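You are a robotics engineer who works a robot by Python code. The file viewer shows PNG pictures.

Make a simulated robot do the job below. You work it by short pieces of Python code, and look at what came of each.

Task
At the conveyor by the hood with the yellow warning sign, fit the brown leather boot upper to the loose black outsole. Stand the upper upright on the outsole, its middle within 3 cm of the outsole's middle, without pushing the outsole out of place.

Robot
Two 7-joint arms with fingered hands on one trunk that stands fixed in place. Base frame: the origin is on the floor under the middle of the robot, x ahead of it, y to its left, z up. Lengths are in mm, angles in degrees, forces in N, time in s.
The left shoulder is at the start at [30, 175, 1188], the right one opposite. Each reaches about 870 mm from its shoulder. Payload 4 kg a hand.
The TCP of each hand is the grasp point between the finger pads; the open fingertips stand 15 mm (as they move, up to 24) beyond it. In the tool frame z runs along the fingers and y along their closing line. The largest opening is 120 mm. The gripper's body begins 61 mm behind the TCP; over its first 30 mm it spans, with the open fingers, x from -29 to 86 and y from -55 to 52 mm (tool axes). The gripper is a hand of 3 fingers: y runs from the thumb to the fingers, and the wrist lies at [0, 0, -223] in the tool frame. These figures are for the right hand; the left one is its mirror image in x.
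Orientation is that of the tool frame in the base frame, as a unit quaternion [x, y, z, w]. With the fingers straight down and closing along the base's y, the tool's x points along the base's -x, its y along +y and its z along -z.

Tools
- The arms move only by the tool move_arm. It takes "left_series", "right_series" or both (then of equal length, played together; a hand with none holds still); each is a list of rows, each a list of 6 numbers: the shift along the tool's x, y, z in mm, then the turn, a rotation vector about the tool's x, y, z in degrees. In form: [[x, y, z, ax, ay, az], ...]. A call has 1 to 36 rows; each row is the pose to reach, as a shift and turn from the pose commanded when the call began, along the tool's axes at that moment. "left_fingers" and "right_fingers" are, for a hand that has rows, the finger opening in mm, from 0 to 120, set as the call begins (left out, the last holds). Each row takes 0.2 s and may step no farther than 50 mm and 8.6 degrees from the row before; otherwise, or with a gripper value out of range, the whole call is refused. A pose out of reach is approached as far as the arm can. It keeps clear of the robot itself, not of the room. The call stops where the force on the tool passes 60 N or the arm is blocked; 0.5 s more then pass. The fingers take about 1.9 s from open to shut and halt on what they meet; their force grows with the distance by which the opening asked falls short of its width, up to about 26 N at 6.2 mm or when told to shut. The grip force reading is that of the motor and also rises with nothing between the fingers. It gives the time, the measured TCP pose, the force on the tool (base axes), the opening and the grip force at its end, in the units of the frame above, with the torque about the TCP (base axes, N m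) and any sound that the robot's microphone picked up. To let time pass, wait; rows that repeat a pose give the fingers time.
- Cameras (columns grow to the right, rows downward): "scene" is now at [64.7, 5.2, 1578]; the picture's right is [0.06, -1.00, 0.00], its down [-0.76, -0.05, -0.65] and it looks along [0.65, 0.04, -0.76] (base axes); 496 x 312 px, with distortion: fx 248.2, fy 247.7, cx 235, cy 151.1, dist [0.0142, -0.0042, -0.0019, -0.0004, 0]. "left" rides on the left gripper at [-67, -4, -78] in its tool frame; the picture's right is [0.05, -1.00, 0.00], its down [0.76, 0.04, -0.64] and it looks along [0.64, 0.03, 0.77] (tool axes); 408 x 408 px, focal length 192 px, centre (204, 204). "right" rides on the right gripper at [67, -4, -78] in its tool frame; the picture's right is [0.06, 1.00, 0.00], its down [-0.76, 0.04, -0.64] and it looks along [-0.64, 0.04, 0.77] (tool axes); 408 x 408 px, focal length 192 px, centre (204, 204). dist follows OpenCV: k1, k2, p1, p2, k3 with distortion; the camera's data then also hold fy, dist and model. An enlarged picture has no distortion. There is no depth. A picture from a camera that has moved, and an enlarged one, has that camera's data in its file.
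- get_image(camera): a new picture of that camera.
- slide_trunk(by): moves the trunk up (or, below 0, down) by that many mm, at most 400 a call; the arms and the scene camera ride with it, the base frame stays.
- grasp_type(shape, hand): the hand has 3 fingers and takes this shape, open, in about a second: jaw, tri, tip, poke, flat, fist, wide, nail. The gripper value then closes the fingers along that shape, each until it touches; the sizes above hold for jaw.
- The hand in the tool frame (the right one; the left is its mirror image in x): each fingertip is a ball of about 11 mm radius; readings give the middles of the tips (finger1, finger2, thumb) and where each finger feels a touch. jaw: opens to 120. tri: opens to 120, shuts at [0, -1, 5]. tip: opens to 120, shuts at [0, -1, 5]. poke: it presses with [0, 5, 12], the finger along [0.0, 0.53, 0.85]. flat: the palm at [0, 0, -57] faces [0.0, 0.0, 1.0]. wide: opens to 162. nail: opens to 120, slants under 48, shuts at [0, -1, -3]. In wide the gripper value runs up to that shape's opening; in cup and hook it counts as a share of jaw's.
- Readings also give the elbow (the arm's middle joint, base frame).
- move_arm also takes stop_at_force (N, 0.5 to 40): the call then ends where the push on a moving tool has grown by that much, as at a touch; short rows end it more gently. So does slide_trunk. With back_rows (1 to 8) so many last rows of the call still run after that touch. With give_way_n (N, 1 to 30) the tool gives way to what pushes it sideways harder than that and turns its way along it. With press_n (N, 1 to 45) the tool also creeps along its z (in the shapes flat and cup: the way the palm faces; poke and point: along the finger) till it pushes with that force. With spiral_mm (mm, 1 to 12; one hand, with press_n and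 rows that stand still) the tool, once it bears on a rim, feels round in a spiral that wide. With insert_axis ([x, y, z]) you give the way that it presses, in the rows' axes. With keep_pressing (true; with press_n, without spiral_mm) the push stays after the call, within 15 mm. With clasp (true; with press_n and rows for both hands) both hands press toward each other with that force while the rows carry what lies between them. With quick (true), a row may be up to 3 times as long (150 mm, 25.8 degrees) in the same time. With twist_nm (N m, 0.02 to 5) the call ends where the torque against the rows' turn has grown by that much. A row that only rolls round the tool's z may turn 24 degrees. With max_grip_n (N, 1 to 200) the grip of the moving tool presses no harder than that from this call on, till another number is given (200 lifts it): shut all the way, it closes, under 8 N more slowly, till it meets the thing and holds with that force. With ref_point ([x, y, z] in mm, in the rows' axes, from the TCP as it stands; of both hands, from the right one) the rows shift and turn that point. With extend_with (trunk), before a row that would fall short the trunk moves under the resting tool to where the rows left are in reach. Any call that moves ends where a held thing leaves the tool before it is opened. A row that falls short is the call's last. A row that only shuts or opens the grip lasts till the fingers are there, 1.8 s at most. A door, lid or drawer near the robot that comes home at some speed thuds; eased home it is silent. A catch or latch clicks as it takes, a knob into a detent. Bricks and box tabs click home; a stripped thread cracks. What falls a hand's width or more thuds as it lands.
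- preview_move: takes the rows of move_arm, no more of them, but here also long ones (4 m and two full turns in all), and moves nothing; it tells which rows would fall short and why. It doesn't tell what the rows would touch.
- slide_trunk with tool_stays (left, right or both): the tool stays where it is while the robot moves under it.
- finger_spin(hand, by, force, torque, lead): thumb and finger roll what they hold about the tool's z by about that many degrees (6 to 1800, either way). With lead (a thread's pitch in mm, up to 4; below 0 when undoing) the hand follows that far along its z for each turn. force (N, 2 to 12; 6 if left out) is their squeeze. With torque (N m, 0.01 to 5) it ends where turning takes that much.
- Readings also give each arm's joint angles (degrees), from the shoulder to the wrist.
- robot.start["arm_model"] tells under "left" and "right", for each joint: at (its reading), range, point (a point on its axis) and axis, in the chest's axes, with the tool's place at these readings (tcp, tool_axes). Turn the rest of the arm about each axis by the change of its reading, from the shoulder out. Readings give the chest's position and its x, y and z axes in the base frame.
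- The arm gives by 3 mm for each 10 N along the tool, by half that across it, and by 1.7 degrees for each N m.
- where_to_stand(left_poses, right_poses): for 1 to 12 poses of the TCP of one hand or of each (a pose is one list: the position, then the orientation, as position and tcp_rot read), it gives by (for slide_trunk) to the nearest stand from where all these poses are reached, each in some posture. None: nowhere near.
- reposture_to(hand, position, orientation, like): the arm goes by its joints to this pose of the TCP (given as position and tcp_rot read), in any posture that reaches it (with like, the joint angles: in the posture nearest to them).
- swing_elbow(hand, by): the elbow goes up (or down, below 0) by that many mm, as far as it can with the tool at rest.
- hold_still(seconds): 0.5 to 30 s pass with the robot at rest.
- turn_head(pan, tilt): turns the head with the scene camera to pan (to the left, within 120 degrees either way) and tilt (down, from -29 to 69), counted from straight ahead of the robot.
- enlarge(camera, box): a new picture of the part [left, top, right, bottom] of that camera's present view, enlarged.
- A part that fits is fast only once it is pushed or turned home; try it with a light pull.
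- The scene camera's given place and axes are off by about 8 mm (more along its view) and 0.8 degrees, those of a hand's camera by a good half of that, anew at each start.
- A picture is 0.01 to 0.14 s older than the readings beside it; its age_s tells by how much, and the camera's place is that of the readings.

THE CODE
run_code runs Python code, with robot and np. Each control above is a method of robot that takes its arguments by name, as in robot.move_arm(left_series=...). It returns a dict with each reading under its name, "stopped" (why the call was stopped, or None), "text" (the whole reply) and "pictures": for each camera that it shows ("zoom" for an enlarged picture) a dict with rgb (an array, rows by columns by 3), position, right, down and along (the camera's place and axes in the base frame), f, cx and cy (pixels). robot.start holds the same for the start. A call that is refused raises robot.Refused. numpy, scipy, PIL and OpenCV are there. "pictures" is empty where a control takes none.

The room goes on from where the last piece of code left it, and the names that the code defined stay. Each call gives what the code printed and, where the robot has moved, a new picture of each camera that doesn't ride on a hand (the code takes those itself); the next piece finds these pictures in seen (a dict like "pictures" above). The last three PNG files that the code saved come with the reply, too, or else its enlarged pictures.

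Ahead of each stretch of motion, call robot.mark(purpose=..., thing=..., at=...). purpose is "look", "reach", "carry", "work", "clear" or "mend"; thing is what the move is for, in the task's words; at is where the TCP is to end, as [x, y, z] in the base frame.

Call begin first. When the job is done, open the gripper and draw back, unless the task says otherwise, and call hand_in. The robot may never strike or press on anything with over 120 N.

Request:
begin()

```text
The code runs in /workdir/runs/start0.
clock: 0.0
left_position: [347.9, 281.2, 956.9]
left_tcp_rot: [0.0, 1.0, 0.0, 0.0]
left_contact_force: [0.0, 0.5, 0.9]
left_torque: [0.02, 0.02, 0.02]
left_opening: 120.0
left_finger_force: 0.0
left_shape: jaw
left_fingertips: [[-14.6, 71.3, 5.4], [14.9, 71.7, 5.6], [0.2, -72.1, 2.8]]
left_joint angles: [4.8, 24.9, -14.8, 130.2, -34.7, 23.0, 103.8]
left_elbow: [201.3, 293.9, 1450.5]
right_position: [513.7, -56.6, 957.0]
right_tcp_rot: [0.001, 1.0, 0.0, 0.0]
right_contact_force: [0.6, -0.2, 0.6]
right_torque: [0.0, 0.0, 0.01]
right_opening: 120.3
right_finger_force: 0.0
right_shape: jaw
right_fingertips: [[15.1, 70.6, 4.5], [-15.6, 69.9, 5.6], [-0.1, -72.1, 4.0]]
right_joint angles: [-16.6, 51.9, -5.7, 91.9, -22.3, 43.1, -59.9]
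right_elbow: [303.5, -164.5, 1383.2]
trunk travel left (down, up): [-250.0, 290.0]
chest position: [0.4, 0.2, 1187.5]
chest axes: [[1.0, 0.0004, -0.0004], [-0.0004, 1.0, 0.0], [0.0004, 0.0, 1.0]]
head pan, tilt: [3.5, 49.5]
at 0 s; pictures: scene
```

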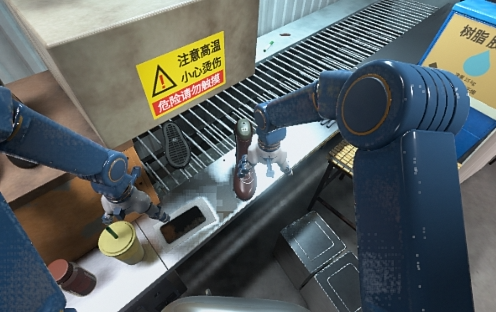

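```python
from PIL import Image
import json
print(robot.start.keys())
def info(p):
    return {k:(np.round(v,4).tolist() if not isinstance(v,(str,dict,type(None))) else v) for k,v in p.items() if k!='rgb'}
s=robot.get_image(camera="scene"); print(s.keys())
S0=s['pictures']['scene']; print(info(S0))
Image.fromarray(S0['rgb']).resize((1488,936),Image.LANCZOS).save('s0.png')
z=robot.enlarge(camera="scene",box=[130,95,310,225]); Z0=z['pictures']['zoom']; print(info(Z0),Z0['rgb'].shape)
Image.fromarray(Z0['rgb']).save('z0.png')
r=robot.get_image(camera="right");R0=r['pictures']['right'];print(info(R0))
l=robot.get_image(camera="left");L0=l['pictures']['left'];print(info(L0))
Image.fromarray(np.hstack([L0['rgb'],R0['rgb']])).resize((1632,816),Image.LANCZOS).save('h0.png')
print(robot.start['arm_model'])
```

```text
dict_keys(['stopped', 'text', 'clock', 'left_position', 'left_tcp_rot', 'left_contact_force', 'left_torque', 'left_opening', 'left_finger_force', 'left_shape', 'left_fingertips', 'left_joint angles', 'left_elbow', 'right_position', 'right_tcp_rot', 'right_contact_force', 'right_torque', 'right_opening', 'right_finger_force', 'right_shape', 'right_fingertips', 'right_joint angles', 'right_elbow', 'trunk travel left (down, up)', 'chest position', 'chest axes', 'head pan, tilt', 'pictures', 'arm_model'])
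dict_keys(['stopped', 'text', 'taken', 'pictures'])
{'position': [64.7, 5.2, 1578.0], 'right': [0.0607, -0.9982, 0.0], 'down': [-0.7596, -0.0462, -0.6488], 'along': [0.6476, 0.0394, -0.761], 'f': 248.2, 'cx': 235.0, 'cy': 151.1, 'fy': 247.7, 'dist': [0.0142, -0.0042, -0.0019, -0.0004, 0.0], 'model': 'radial', 'age_s': 0.033}
{'position': [64.7, 5.2, 1578.0], 'right': [0.0607, -0.9982, 0.0], 'down': [-0.7596, -0.0462, -0.6488], 'along': [0.6476, 0.0394, -0.761], 'f': 594.2, 'cx': 283.4, 'cy': 134.2, 'age_s': 0.033} (312, 496, 3)
{'position': [447.4, -60.5, 1034.5], 'right': [-0.055, 0.9985, 0.0001], 'down': [0.7641, 0.042, 0.6437], 'along': [0.6427, 0.0355, -0.7653], 'f': 191.8, 'cx': 204.0, 'cy': 204.0, 'age_s': 0.042}
{'position': [413.9, 276.9, 1033.9], 'right': [-0.0532, -0.9986, 0.0012], 'down': [-0.7642, 0.0415, 0.6437], 'along': [-0.6428, 0.0333, -0.7653], 'f': 191.8, 'cx': 204.0, 'cy': 204.0, 'age_s': 0.053}
{'left': {'at': [4.84, 24.88, -14.84, 130.24, -34.69, 23.01, 103.78], 'range': [[-129.0, 129.0], [-84.0, 118.0], [-147.0, 147.0], [2.0, 147.0], [-164.0, 164.0], [-115.0, 115.0], [-172.0, 172.0]], 'point': [[29.6, 120.1, -150.1], [29.5, 175.0, 0.2], [71.3, 209.3, 84.1], [199.6, 295.7, 262.0], [268.3, 300.0, 183.2], [347.7, 280.6, -9.1], [347.7, 280.6, -79.1]], 'axis': [[-0.0004, 0.3429, 0.9394], [-0.0843, 0.936, -0.3417], [-0.4188, -0.3444, -0.8402], [-0.3131, 0.9233, -0.2224], [-0.3801, 0.0928, 0.9203], [0.2379, 0.9713, 0.0003], [-0.0005, -0.0002, 1.0]], 'slides': [False, False, False, False, False, False, False], 'tcp': [347.8, 280.6, -231.7], 'tool_axes': [[-1.0, -0.0003, -0.0005], [-0.0003, 1.0, 0.0002], [0.0005, 0.0002, -1.0]]}, 'right': {'at': [-16.58, 51.92, -5.71, 91.89, -22.3, 43.14, -59.89], 'range': [[-129.0, 129.0], [-84.0, 118.0], [-147.0, 147.0],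 [2.0, 147.0], [-164.0, 164.0], [-115.0, 115.0], [-172.0, 172.0]], 'point': [[29.6, -120.2, -150.1], [29.5, -175.1, 0.2], [104.8, -175.1, 65.8], [302.7, -162.9, 193.2], [388.8, -128.7, 144.3], [512.4, -57.0, -8.1], [512.4, -57.0, -78.1]], 'axis': [[0.0004, 0.3429, -0.9394], [-0.2855, 0.9003, 0.3286], [0.7542, -0.0005, 0.6567], [-0.2252, 0.9391, 0.2594], [0.5917, 0.3434, -0.7294], [-0.5021, 0.8648, -0.0002], [0.0005, 0.0001, -1.0]], 'slides': [False, False, False, False, False, False, False], 'tcp': [512.5, -57.0, -230.6], 'tool_axes': [[-1.0, -0.0005, -0.0005], [-0.0005, 1.0, 0.0001], [0.0005, 0.0001, -1.0]]}}
at 0 s; pictures: s0.png, z0.png, h0.png
```

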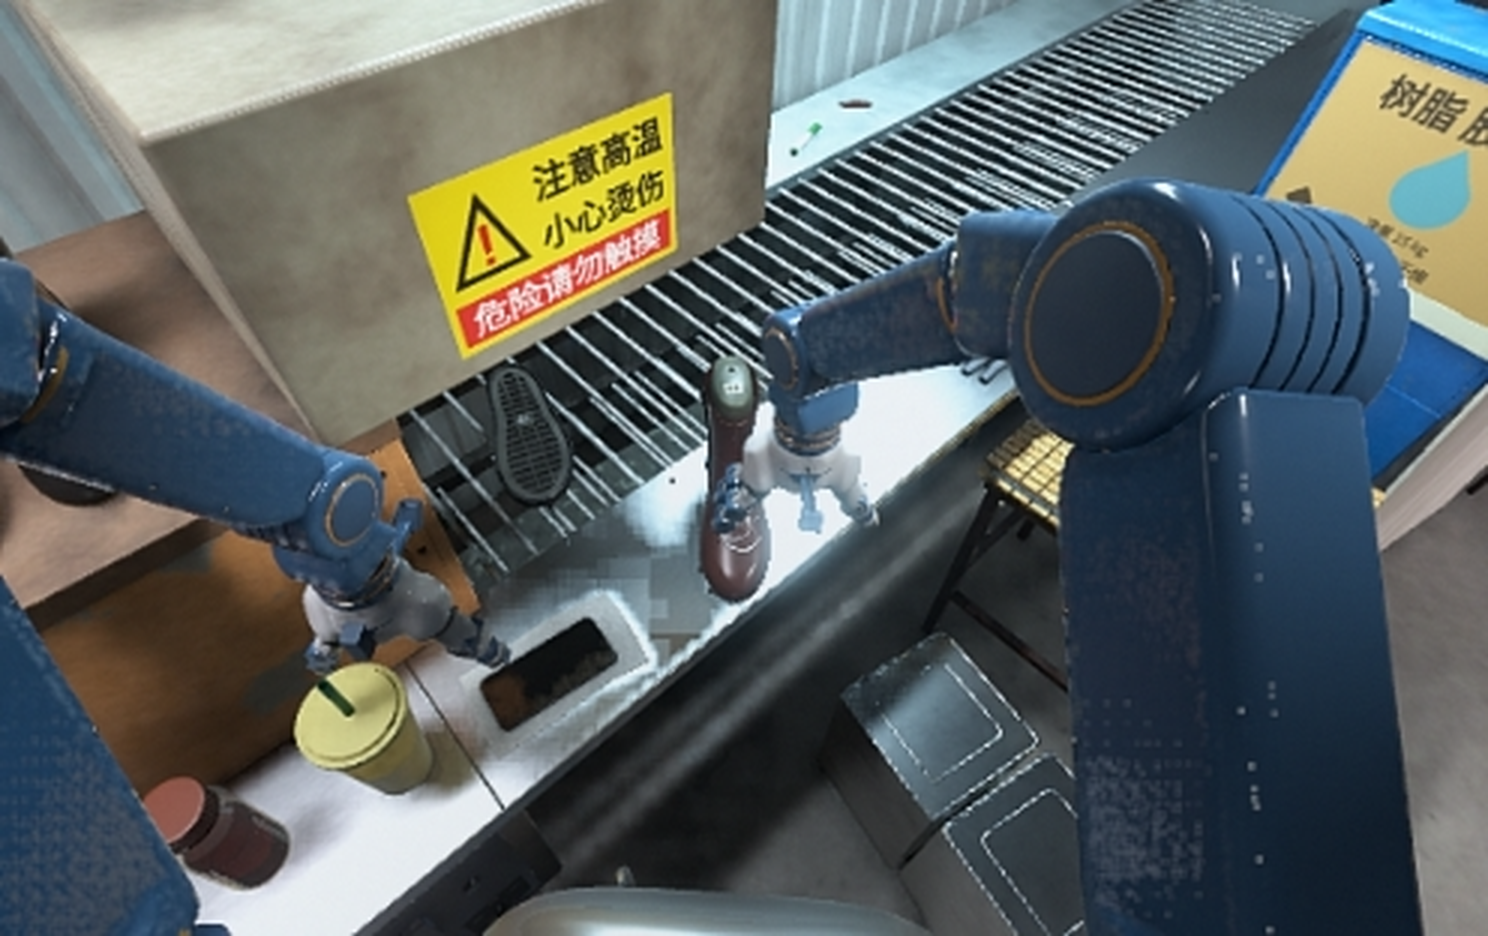

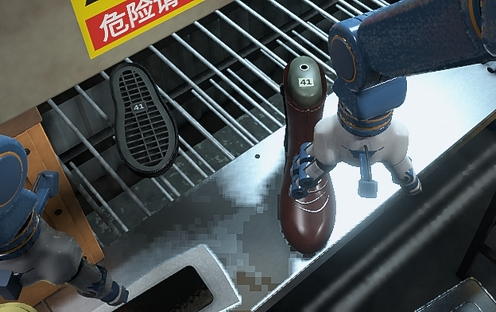

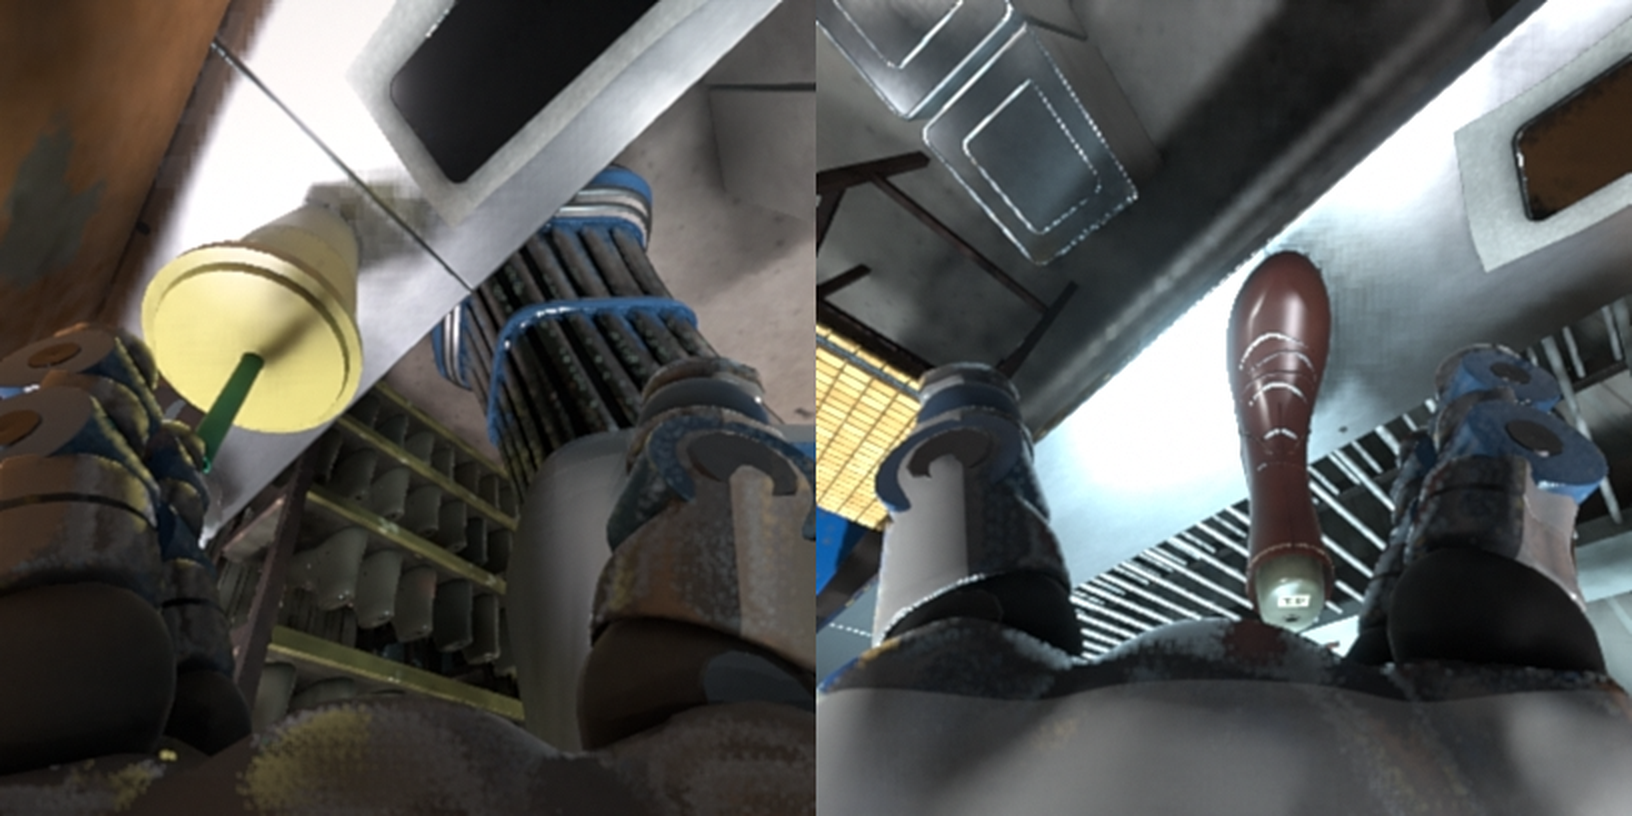

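```python
def zoom(cam,box,name,scale=2):
    p=robot.enlarge(camera=cam,box=box)['pictures']['zoom']
    im=Image.fromarray(p['rgb']); im=im.resize((im.width*scale,im.height*scale),Image.LANCZOS); im.save(name)
    print(name,p['rgb'].shape,info(p)); return p
Z1=zoom('scene',[195,110,305,205],'z1.png',3)
Z2=zoom('scene',[135,112,225,175],'z2.png',3)
Z3=zoom('right',[135,115,335,325],'z3.png',3)
```

```text
z1.png (312, 496, 3) {'position': [64.7, 5.2, 1578.0], 'right': [0.0607, -0.9982, 0.0], 'down': [-0.7596, -0.0462, -0.6488], 'along': [0.6476, 0.0394, -0.761], 'f': 812.7, 'cx': 198.9, 'cy': 134.5, 'age_s': 0.033}
z2.png (312, 496, 3) {'position': [64.7, 5.2, 1578.0], 'right': [0.0607, -0.9982, 0.0], 'down': [-0.7596, -0.0462, -0.6488], 'along': [0.6476, 0.0394, -0.761], 'f': 1225.5, 'cx': 518.8, 'cy': 193.3, 'age_s': 0.033}
z3.png (408, 408, 3) {'position': [447.4, -60.5, 1034.5], 'right': [-0.055, 0.9985, 0.0001], 'down': [0.7641, 0.042, 0.6437], 'along': [0.6427, 0.0355, -0.7653], 'f': 372.7, 'cx': 143.8, 'cy': 172.9, 'age_s': 0.042}
at 0 s; pictures: z1.png, z2.png, z3.png
```

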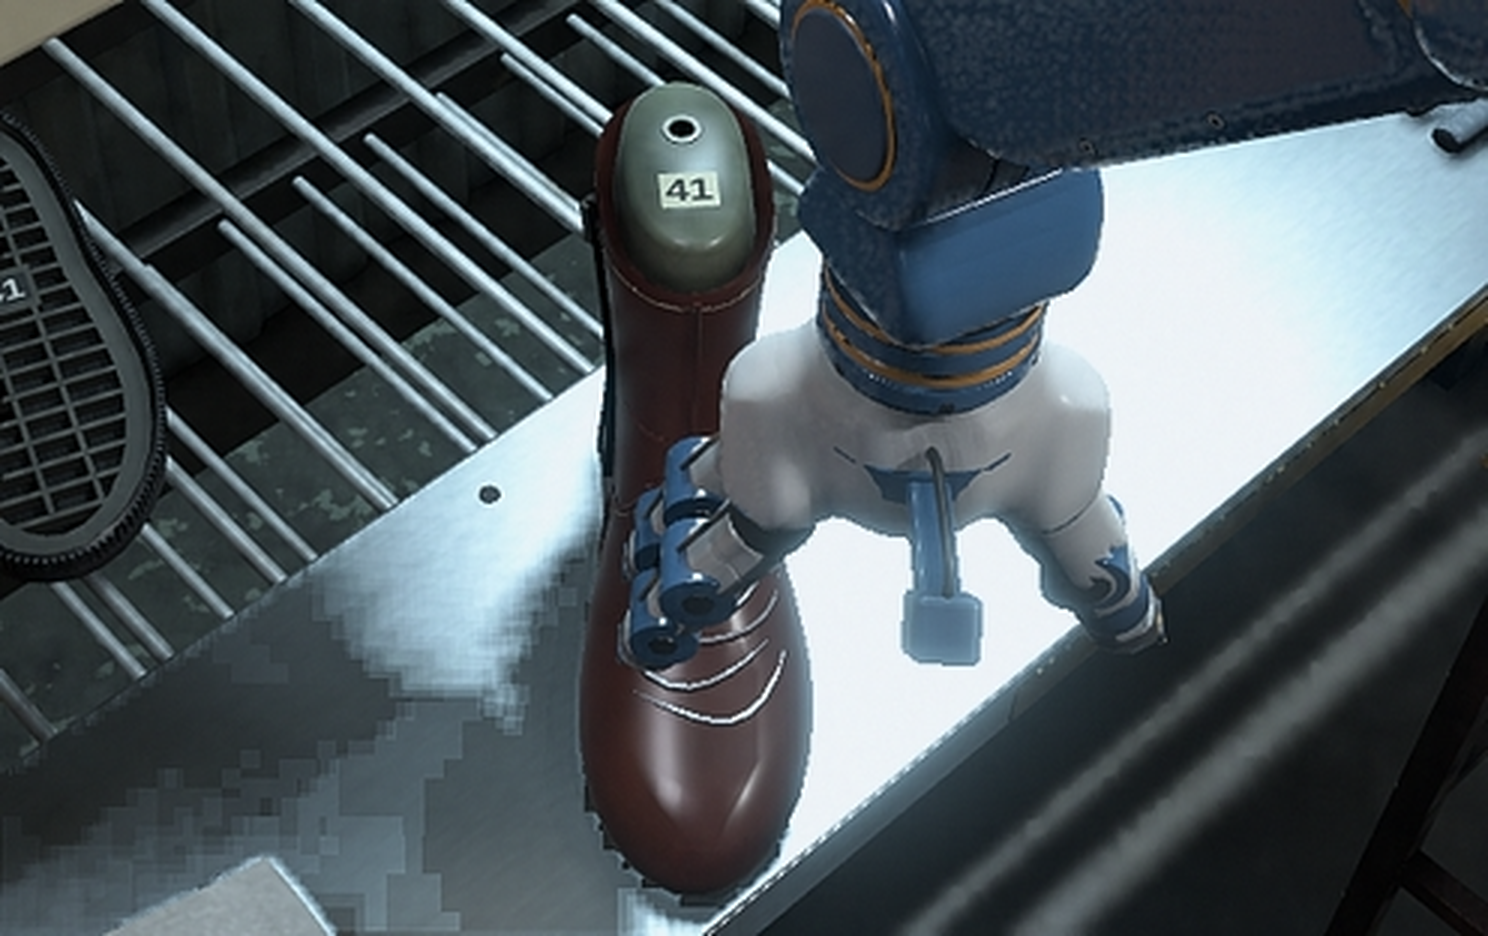

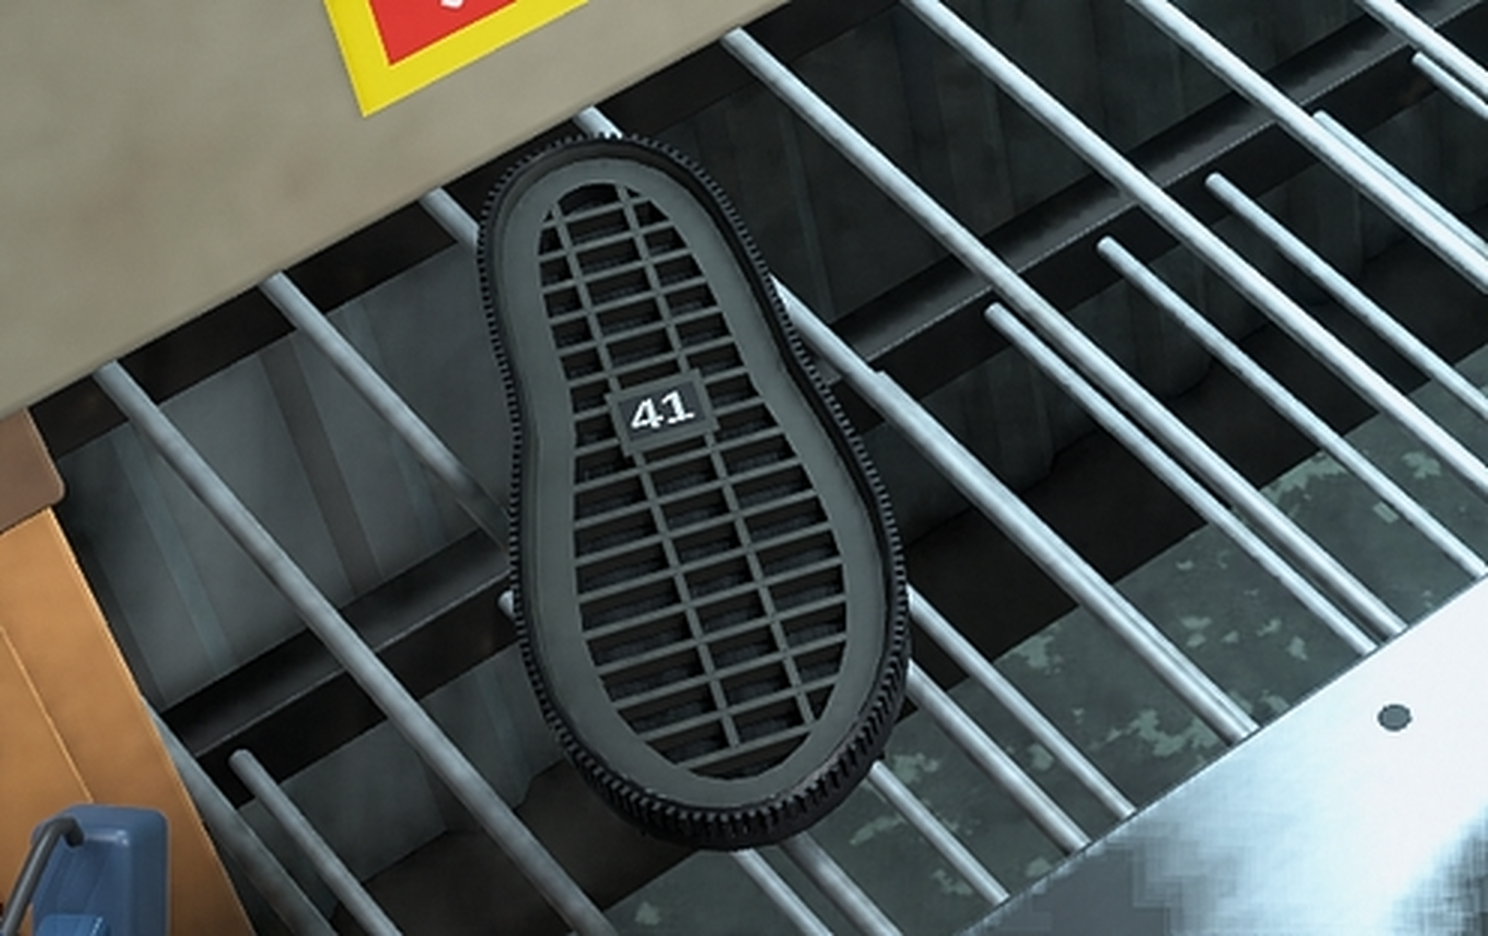

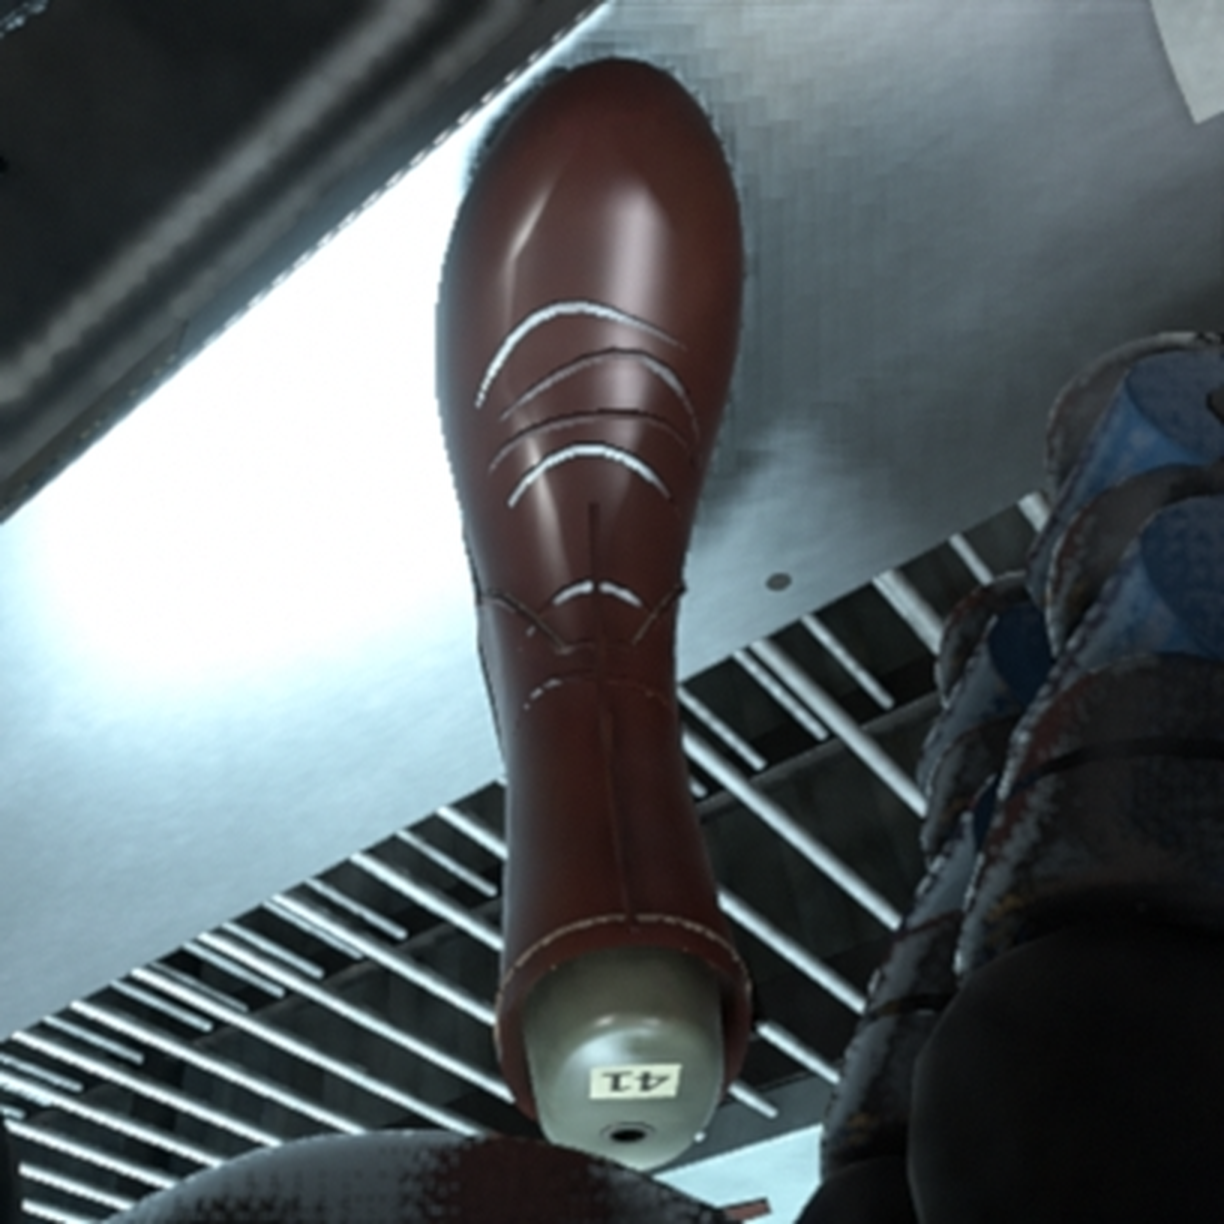

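```python
def ray(p,u,v,s=1):
    u=u/s;v=v/s
    d=np.array(p['along'])+np.array(p['right'])*(u-p['cx'])/p['f']+np.array(p['down'])*(v-p['cy'])/p.get('fy',p['f'])
    return np.array(p['position'],float),d/np.linalg.norm(d)
def tri(*rs):
    A=np.zeros((3,3));b=np.zeros(3)
    for o,d in rs:
        M=np.eye(3)-np.outer(d,d);A+=M;b+=M@o
    x=np.linalg.solve(A,b)
    return x.round(1),[round(float(np.linalg.norm(np.cross(x-o,d))),1) for o,d in rs]
def onz(r,z):
    o,d=r;return (o+d*(z-o[2])/d[2]).round(1)
def proj(p,X,s=1):
    d=np.array(X)-np.array(p['position']);w=d@np.array(p['along'])
    return np.array([(p['cx']+p['f']*(d@np.array(p['right']))/w)*s,(p['cy']+p.get('fy',p['f'])*(d@np.array(p['down']))/w)*s])
for n,a,b in [('hole',(681,127),(627,1135)),('label',(689,189),(635,1081)),('screw',(489,494),(778,581)),('toe',(700,893),(615,59)),('collar',(697,308),(632,918)),('crease',(722,722),(572,306))]:
    print(n,tri(ray(Z1,*a,3),ray(Z3,*b,3)))
Z4=zoom('right',[290,10,408,160],'z4.png',2)
Z5=zoom('left',[150,0,400,150],'z5.png',2)
Z6=zoom('scene',[135,180,235,255],'z6.png',3)
```

```text
hole (array([788.9,  15.1, 901.5]), [0.1, 0.1])
label (array([752.8,  10.9, 902. ]), [0.3, 0.3])
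screw (array([749.5,  96.2, 705.5]), [0.5, 0.5])
toe (array([544.1,  -5.8, 720.8]), [1.0, 1.0])
collar (array([709.8,   5.7, 879.7]), [0.4, 0.4])
crease (array([602.2, -12.2, 754. ]), [0.2, 0.2])
z4.png (408, 408, 3) {'position': [447.4, -60.5, 1034.5], 'right': [-0.055, 0.9985, 0.0001], 'down': [0.7641, 0.042, 0.6437], 'along': [0.6427, 0.0355, -0.7653], 'f': 521.8, 'cx': -146.9, 'cy': 527.7, 'age_s': 0.042}
z5.png (408, 408, 3) {'position': [413.9, 276.9, 1033.9], 'right': [-0.0532, -0.9986, 0.0012], 'down': [-0.7642, 0.0415, 0.6437], 'along': [-0.6428, 0.0333, -0.7653], 'f': 313.1, 'cx': 88.1, 'cy': 332.9, 'age_s': 0.053}
z6.png (312, 496, 3) {'position': [64.7, 5.2, 1578.0], 'right': [0.0607, -0.9982, 0.0], 'down': [-0.7596, -0.0462, -0.6488], 'along': [0.6476, 0.0394, -0.761], 'f': 1029.0, 'cx': 454.7, 'cy': -120.1, 'age_s': 0.033}
at 0 s; pictures: z4.png, z5.png, z6.png
```

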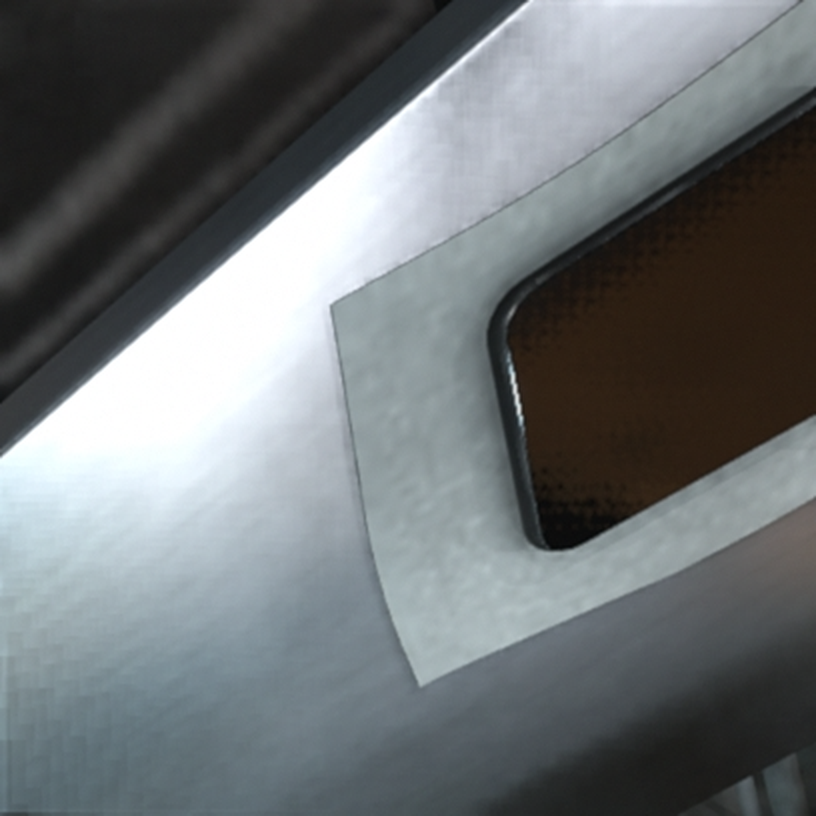

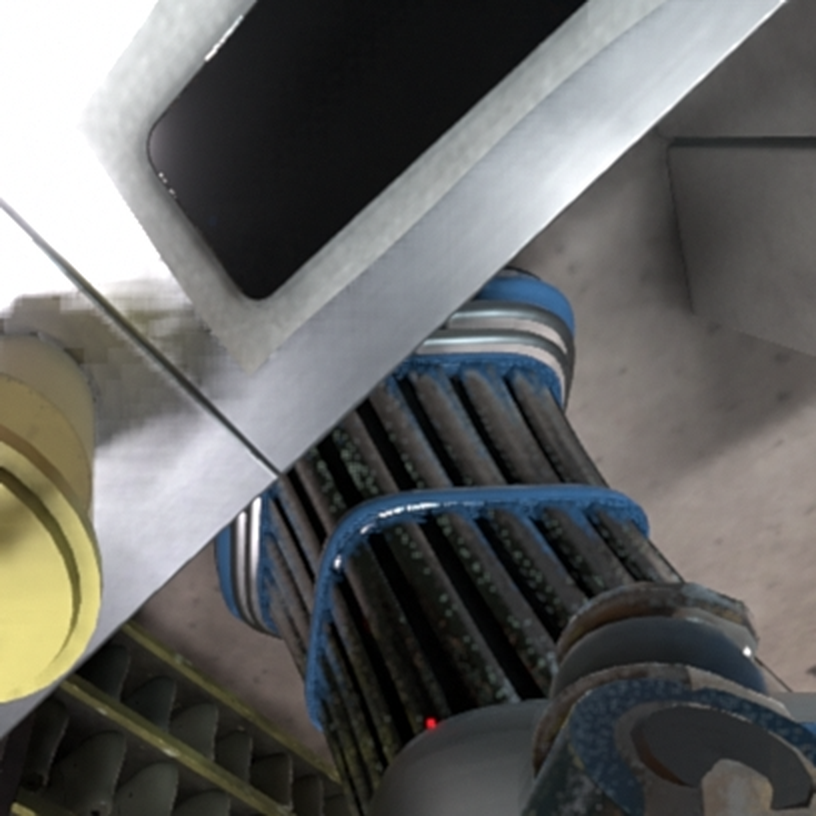

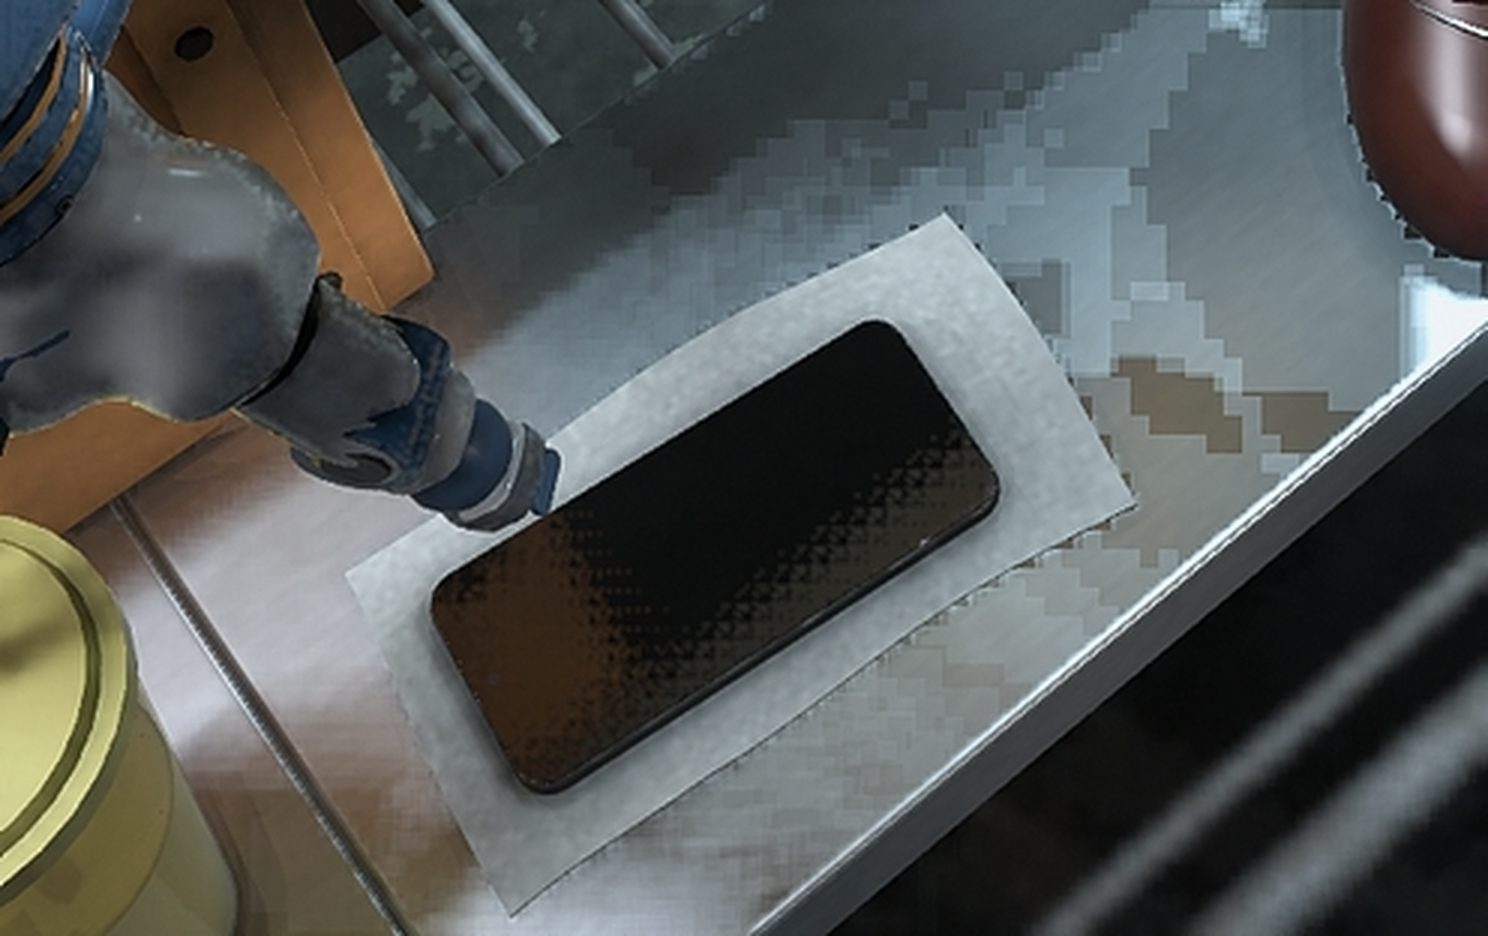

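```python
print('paper1',tri(ray(Z6,1136,506,3),ray(Z4,331,305,2)))
print('paper2',tri(ray(Z6,945,213,3),ray(Z4,420,686,2)))
print('paper3',tri(ray(Z6,513,915,3),ray(Z5,253,372,2)))
print('paper4',tri(ray(Z6,346,573,3),ray(Z5,82,125,2)))
for z in (690,710,730,750):
    h=onz(ray(Z2,596,133,3),z);t=onz(ray(Z2,742,822,3),z)
    print(z,h,t,np.linalg.norm(h-t),(h+t)/2,np.degrees(np.arctan2(*(h-t)[[1,0]])))
# ledge edges
for uv in [(0,770),(300,572),(600,368),(800,232)]: print('far edge',onz(ray(Z1,*uv,3),705))
for uv in [(710,930),(1080,630),(1480,285)]: print('near edge',onz(ray(Z1,*uv,3),705))
for uv in [(0,1040),(500,778),(680,683),(1030,492)]: print('far edge R',onz(ray(Z3,*uv,3),705))
Z7=zoom('scene',[20,0,290,170],'z7.png',3)
Z8=zoom('right',[280,140,408,300],'z8.png',3)
```

```text
paper1 (array([462.5,  98.7, 707.9]), [1.4, 1.4])
paper2 (array([556.3, 169.4, 709.4]), [0.6, 0.6])
paper3 (array([328.6, 247.7, 726.1]), [2.6, 2.6])
paper4 (array([417.3, 313.9, 735.1]), [4.2, 4.2])
690 [1007.3  403.3  690. ] [710.1 289.7 690. ] 318.171023193502 [858.7 346.5 690. ] 20.918565178715326
710 [986.1 394.3 710. ] [695.5 283.3 710. ] 311.0777394800213 [840.8 338.8 710. ] 20.905273955213445
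730 [964.8 385.3 730. ] [681.  276.9 730. ] 303.7976300105055 [822.9 331.1 730. ] 20.9048131865782
750 [943.6 376.4 750. ] [666.5 270.5 750. ] 296.6466247911815 [805.05 323.45 750.  ] 20.915481377970725
far edge [592.  286.6 705. ]
far edge [701.4 176.  705. ]
far edge [829.9  50.2 705. ]
far edge [926.4 -44.3 705. ]
near edge [535.9 -11.2 705. ]
near edge [ 690.9 -167.8  705. ]
near edge [ 910.2 -377.8  705. ]
far edge R [1170.  -294.3  705. ]
far edge R [884.2  -3.5 705. ]
far edge R [812.3  69.  705. ]
far edge R [698.6 179.7 705. ]
z7.png (312, 496, 3) {'position': [64.7, 5.2, 1578.0], 'right': [0.0607, -0.9982, 0.0], 'down': [-0.7596, -0.0462, -0.6488], 'along': [0.6476, 0.0394, -0.761], 'f': 456.7, 'cx': 393.4, 'cy': 276.2, 'age_s': 0.033}
z8.png (408, 408, 3) {'position': [447.4, -60.5, 1034.5], 'right': [-0.055, 0.9985, 0.0001], 'down': [0.7641, 0.042, 0.6437], 'along': [0.6427, 0.0355, -0.7653], 'f': 489.2, 'cx': -112.2, 'cy': 163.2, 'age_s': 0.042}
at 0 s; pictures: z7.png, z8.png
```

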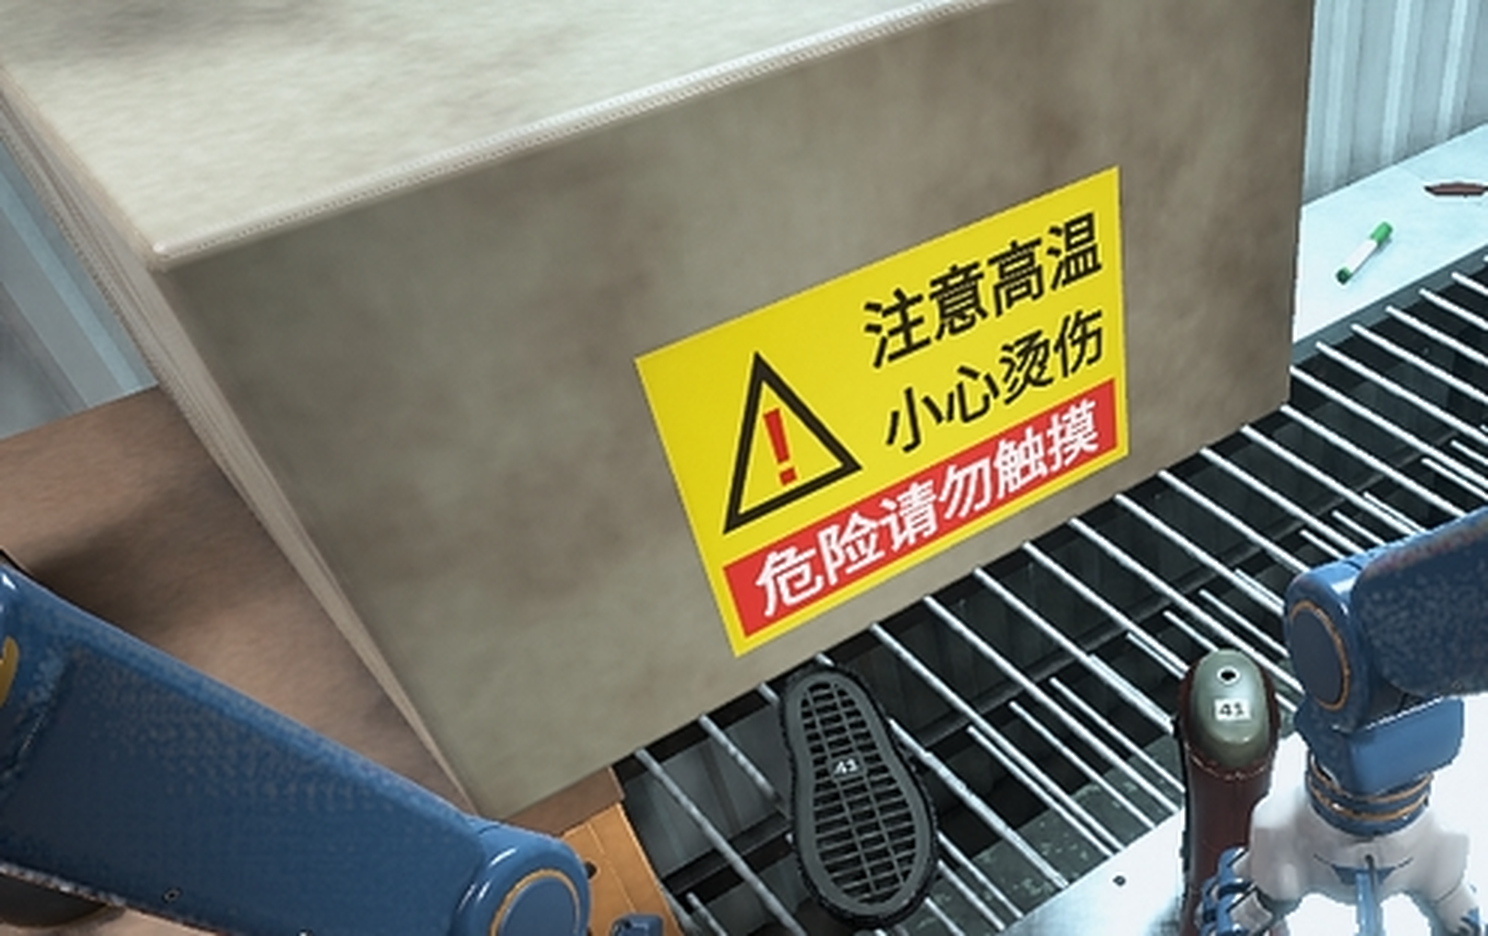

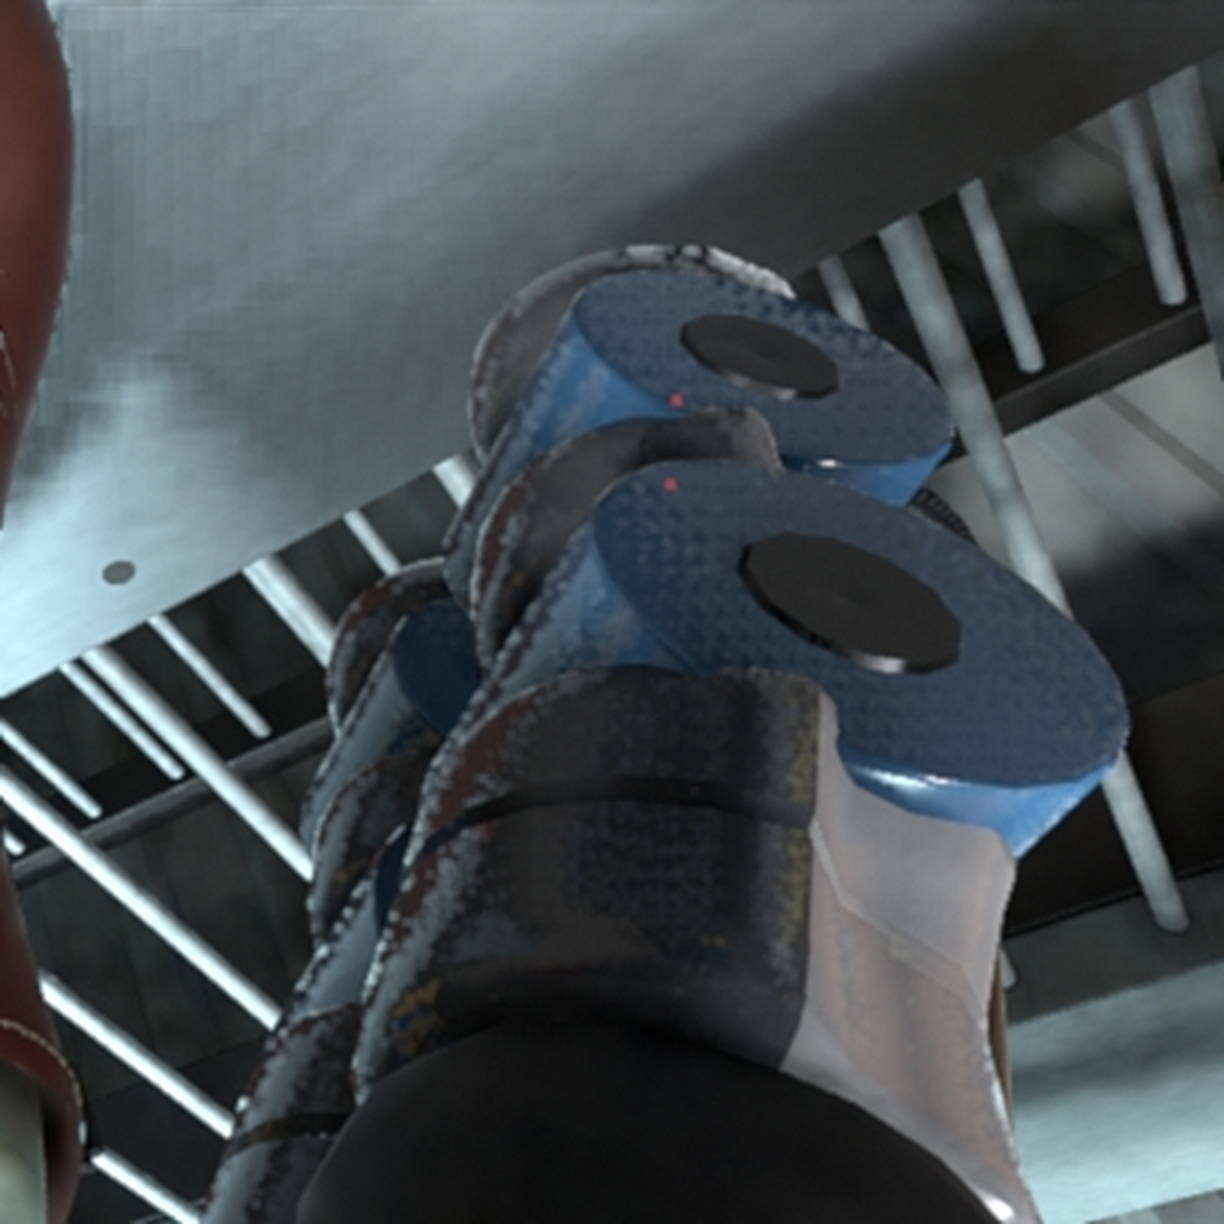

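```python
def plane(p,a,b,s):
    o,d1=ray(p,*a,s);_,d2=ray(p,*b,s);n=np.cross(d1,d2);return o,n/np.linalg.norm(n)
def rp(r,pl):
    o,d=r;q,n=pl;return (o+d*((q-o)@n)/(d@n)).round(1)
nn=np.array([.7071,.7071,0]);tt=np.array([.7071,-.7071,0])
def nt(X): return np.round([X@nn,X@tt,X[2]],1)
pl=plane(Z2,(103,372),(597,930),3)
for uv in [(897,225),(1050,605),(1172,922)]:
    X=rp(ray(Z8,*uv,3),pl);print('rod1',X,nt(X))
pl=plane(Z2,(735,40),(1397,632),3)
for uv in [(95,655),(305,870)]:
    X=rp(ray(Z8,*uv,3),pl);print('rod5',X,nt(X))
pl=plane(Z2,(915,0),(1488,490),3)
for uv in [(0,778),(275,1015)]:
    X=rp(ray(Z8,*uv,3),pl);print('rod6',X,nt(X))
print('short end',tri(ray(Z2,992,312,3),ray(Z8,265,732,3)),tri(ray(Z2,1105,244,3),ray(Z8,178,772,3)),tri(ray(Z2,1214,181,3),ray(Z8,95,812,3)))
for uv in [(1010,1020),(1224,960)]: 
    print('far ledge',nt(onz(ray(Z8,*uv,3),705)))
for uv in [(1295,350),(1480,245)]: 
    print('far ledge scene',nt(onz(ray(Z7,*uv,3),705)))
for z in (705,750,800,850,900):
    print(z,[nt(onz(ray(Z7,*uv,3),z)) for uv in [(490,825),(820,655),(1290,402)]])
```

```text
rod1 [628.9 282.6 685.8] [644.5 244.9 685.8]
rod1 [767.1 421.9 683.5] [840.7 244.1 683.5]
rod1 [951.  606.4 677.2] [1101.2  243.7  677.2]
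rod5 [802.7 106.  689.1] [642.5 492.6 689.1]
rod5 [956.6 240.6 661.4] [846.5 506.3 661.4]
rod6 [864.4  85.3 693.1] [671.5 550.9 693.1]
rod6 [1097.9  279.3  645.1] [973.8 578.8 645.1]
short end (array([1069.7,  300.1,  513.3]), [22.3, 22.3]) (array([1115. ,  263.6,  507.7]), [24.1, 24.1]) (array([1164.7,  227.5,  498.8]), [24.5, 24.5])
far ledge [1076.5  316.1  705. ]
far ledge [1082.3  241.7  705. ]
far ledge scene [1077.5 1135.   705. ]
far ledge scene [1100.4 1498.9  705. ]
705 [array([993.6, 104.4, 705. ]), array([991.1, 424.2, 705. ]), array([1002.2, 1052.7,  705. ])]
750 [array([945. , 101.1, 750. ]), array([942.6, 404.5, 750. ]), array([ 953.1, 1000.6,  750. ])]
800 [array([890.9,  97.7, 800. ]), array([888.7, 382.7, 800. ]), array([898.5, 942.8, 800. ])]
850 [array([836.8,  94. , 850. ]), array([834.8, 360.8, 850. ]), array([844. , 884.9, 850. ])]
900 [array([782.7,  90.4, 900. ]), array([780.8, 338.8, 900. ]), array([789.3, 827. , 900. ])]
at 0 s; pictures: none, as the robot has not moved
```

```python
from scipy.spatial.transform import Rotation as Rot
AM=robot.start['arm_model']
def fk(hand,q,chest=np.array([0.4,0.2,1187.5])):
    m=AM[hand];R=np.eye(3);t=np.zeros(3);pts=[]
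    for i in range(7):
        p=np.array(m['point'][i]);a=np.array(m['axis'][i]);a=a/np.linalg.norm(a)
        pts.append(R@p+t+chest)
        Ri=Rot.from_rotvec(a*np.radians(q[i]-m['at'][i])).as_matrix()
        t=t+R@(p-Ri@p);R=R@Ri
    return R@np.array(m['tcp'])+t+chest, R@np.array(m['tool_axes']).T, np.array(pts)
for e in (2,5,10,15,20,25,30,40):
    q=list(AM['left']['at']);q[3]=e
    P,R,pts=fk('left',q);print(e,np.linalg.norm(pts[5]-pts[1]).round(1),np.linalg.norm(P-pts[5]).round(1))
def Rh(yaw,pitch,roll=0):
    # tool z forward, pitched down; y to the left; x down
    R0=np.array([[0,0,1],[0,1,0],[-1,0,0.]])
    return Rot.from_euler('ZYX',[yaw,pitch,roll],degrees=True).as_matrix()@R0
def pose(P,R): return list(map(float,P))+Rot.from_matrix(R).as_quat().tolist()
print(Rh(0,90).round(2))
for d in (820,835,845,855,865):
    P=[30+d*np.cos(.205),175+d*np.sin(.205),860]
    print(d,np.round(P),[robot.where_to_stand(left_poses=[pose(P,Rh(20,p))])['text'] for p in (10,25)])
Z9=zoom('scene',[40,200,170,305],'z9.png',3)
Z10=zoom('left',[50,70,220,240],'z10.png',2)
Z11=zoom('right',[348,250,408,330],'z11.png',2)
```

```text
2 641.1 222.6
5 642.5 222.6
10 643.8 222.6
15 643.9 222.6
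20 642.8 222.6
25 640.4 222.6
30 636.8 222.6
40 626.1 222.6
[[-1.  0.  0.]
 [ 0.  1.  0.]
 [-0.  0. -1.]]
820 [833. 342. 860.] ['by: -200.0', 'by: None']
835 [848. 345. 860.] ['by: None', 'by: None']
845 [857. 347. 860.] ['by: None', 'by: None']
855 [867. 349. 860.] ['by: None', 'by: None']
865 [877. 351. 860.] ['by: None', 'by: None']
z9.png (312, 496, 3) {'position': [64.7, 5.2, 1578.0], 'right': [0.0607, -0.9982, 0.0], 'down': [-0.7596, -0.0462, -0.6488], 'along': [0.6476, 0.0394, -0.761], 'f': 736.8, 'cx': 631.4, 'cy': -145.5, 'age_s': 0.033}
z10.png (408, 408, 3) {'position': [413.9, 276.9, 1033.9], 'right': [-0.0532, -0.9986, 0.0012], 'down': [-0.7642, 0.0415, 0.6437], 'along': [-0.6428, 0.0333, -0.7653], 'f': 460.4, 'cx': 369.6, 'cy': 321.6, 'age_s': 0.053}
z11.png (408, 408, 3) {'position': [447.4, -60.5, 1034.5], 'right': [-0.055, 0.9985, 0.0001], 'down': [0.7641, 0.042, 0.6437], 'along': [0.6427, 0.0355, -0.7653], 'f': 978.4, 'cx': -632.4, 'cy': -234.6, 'age_s': 0.042}
at 0 s; pictures: scene, z9.png, z10.png, z11.png
```

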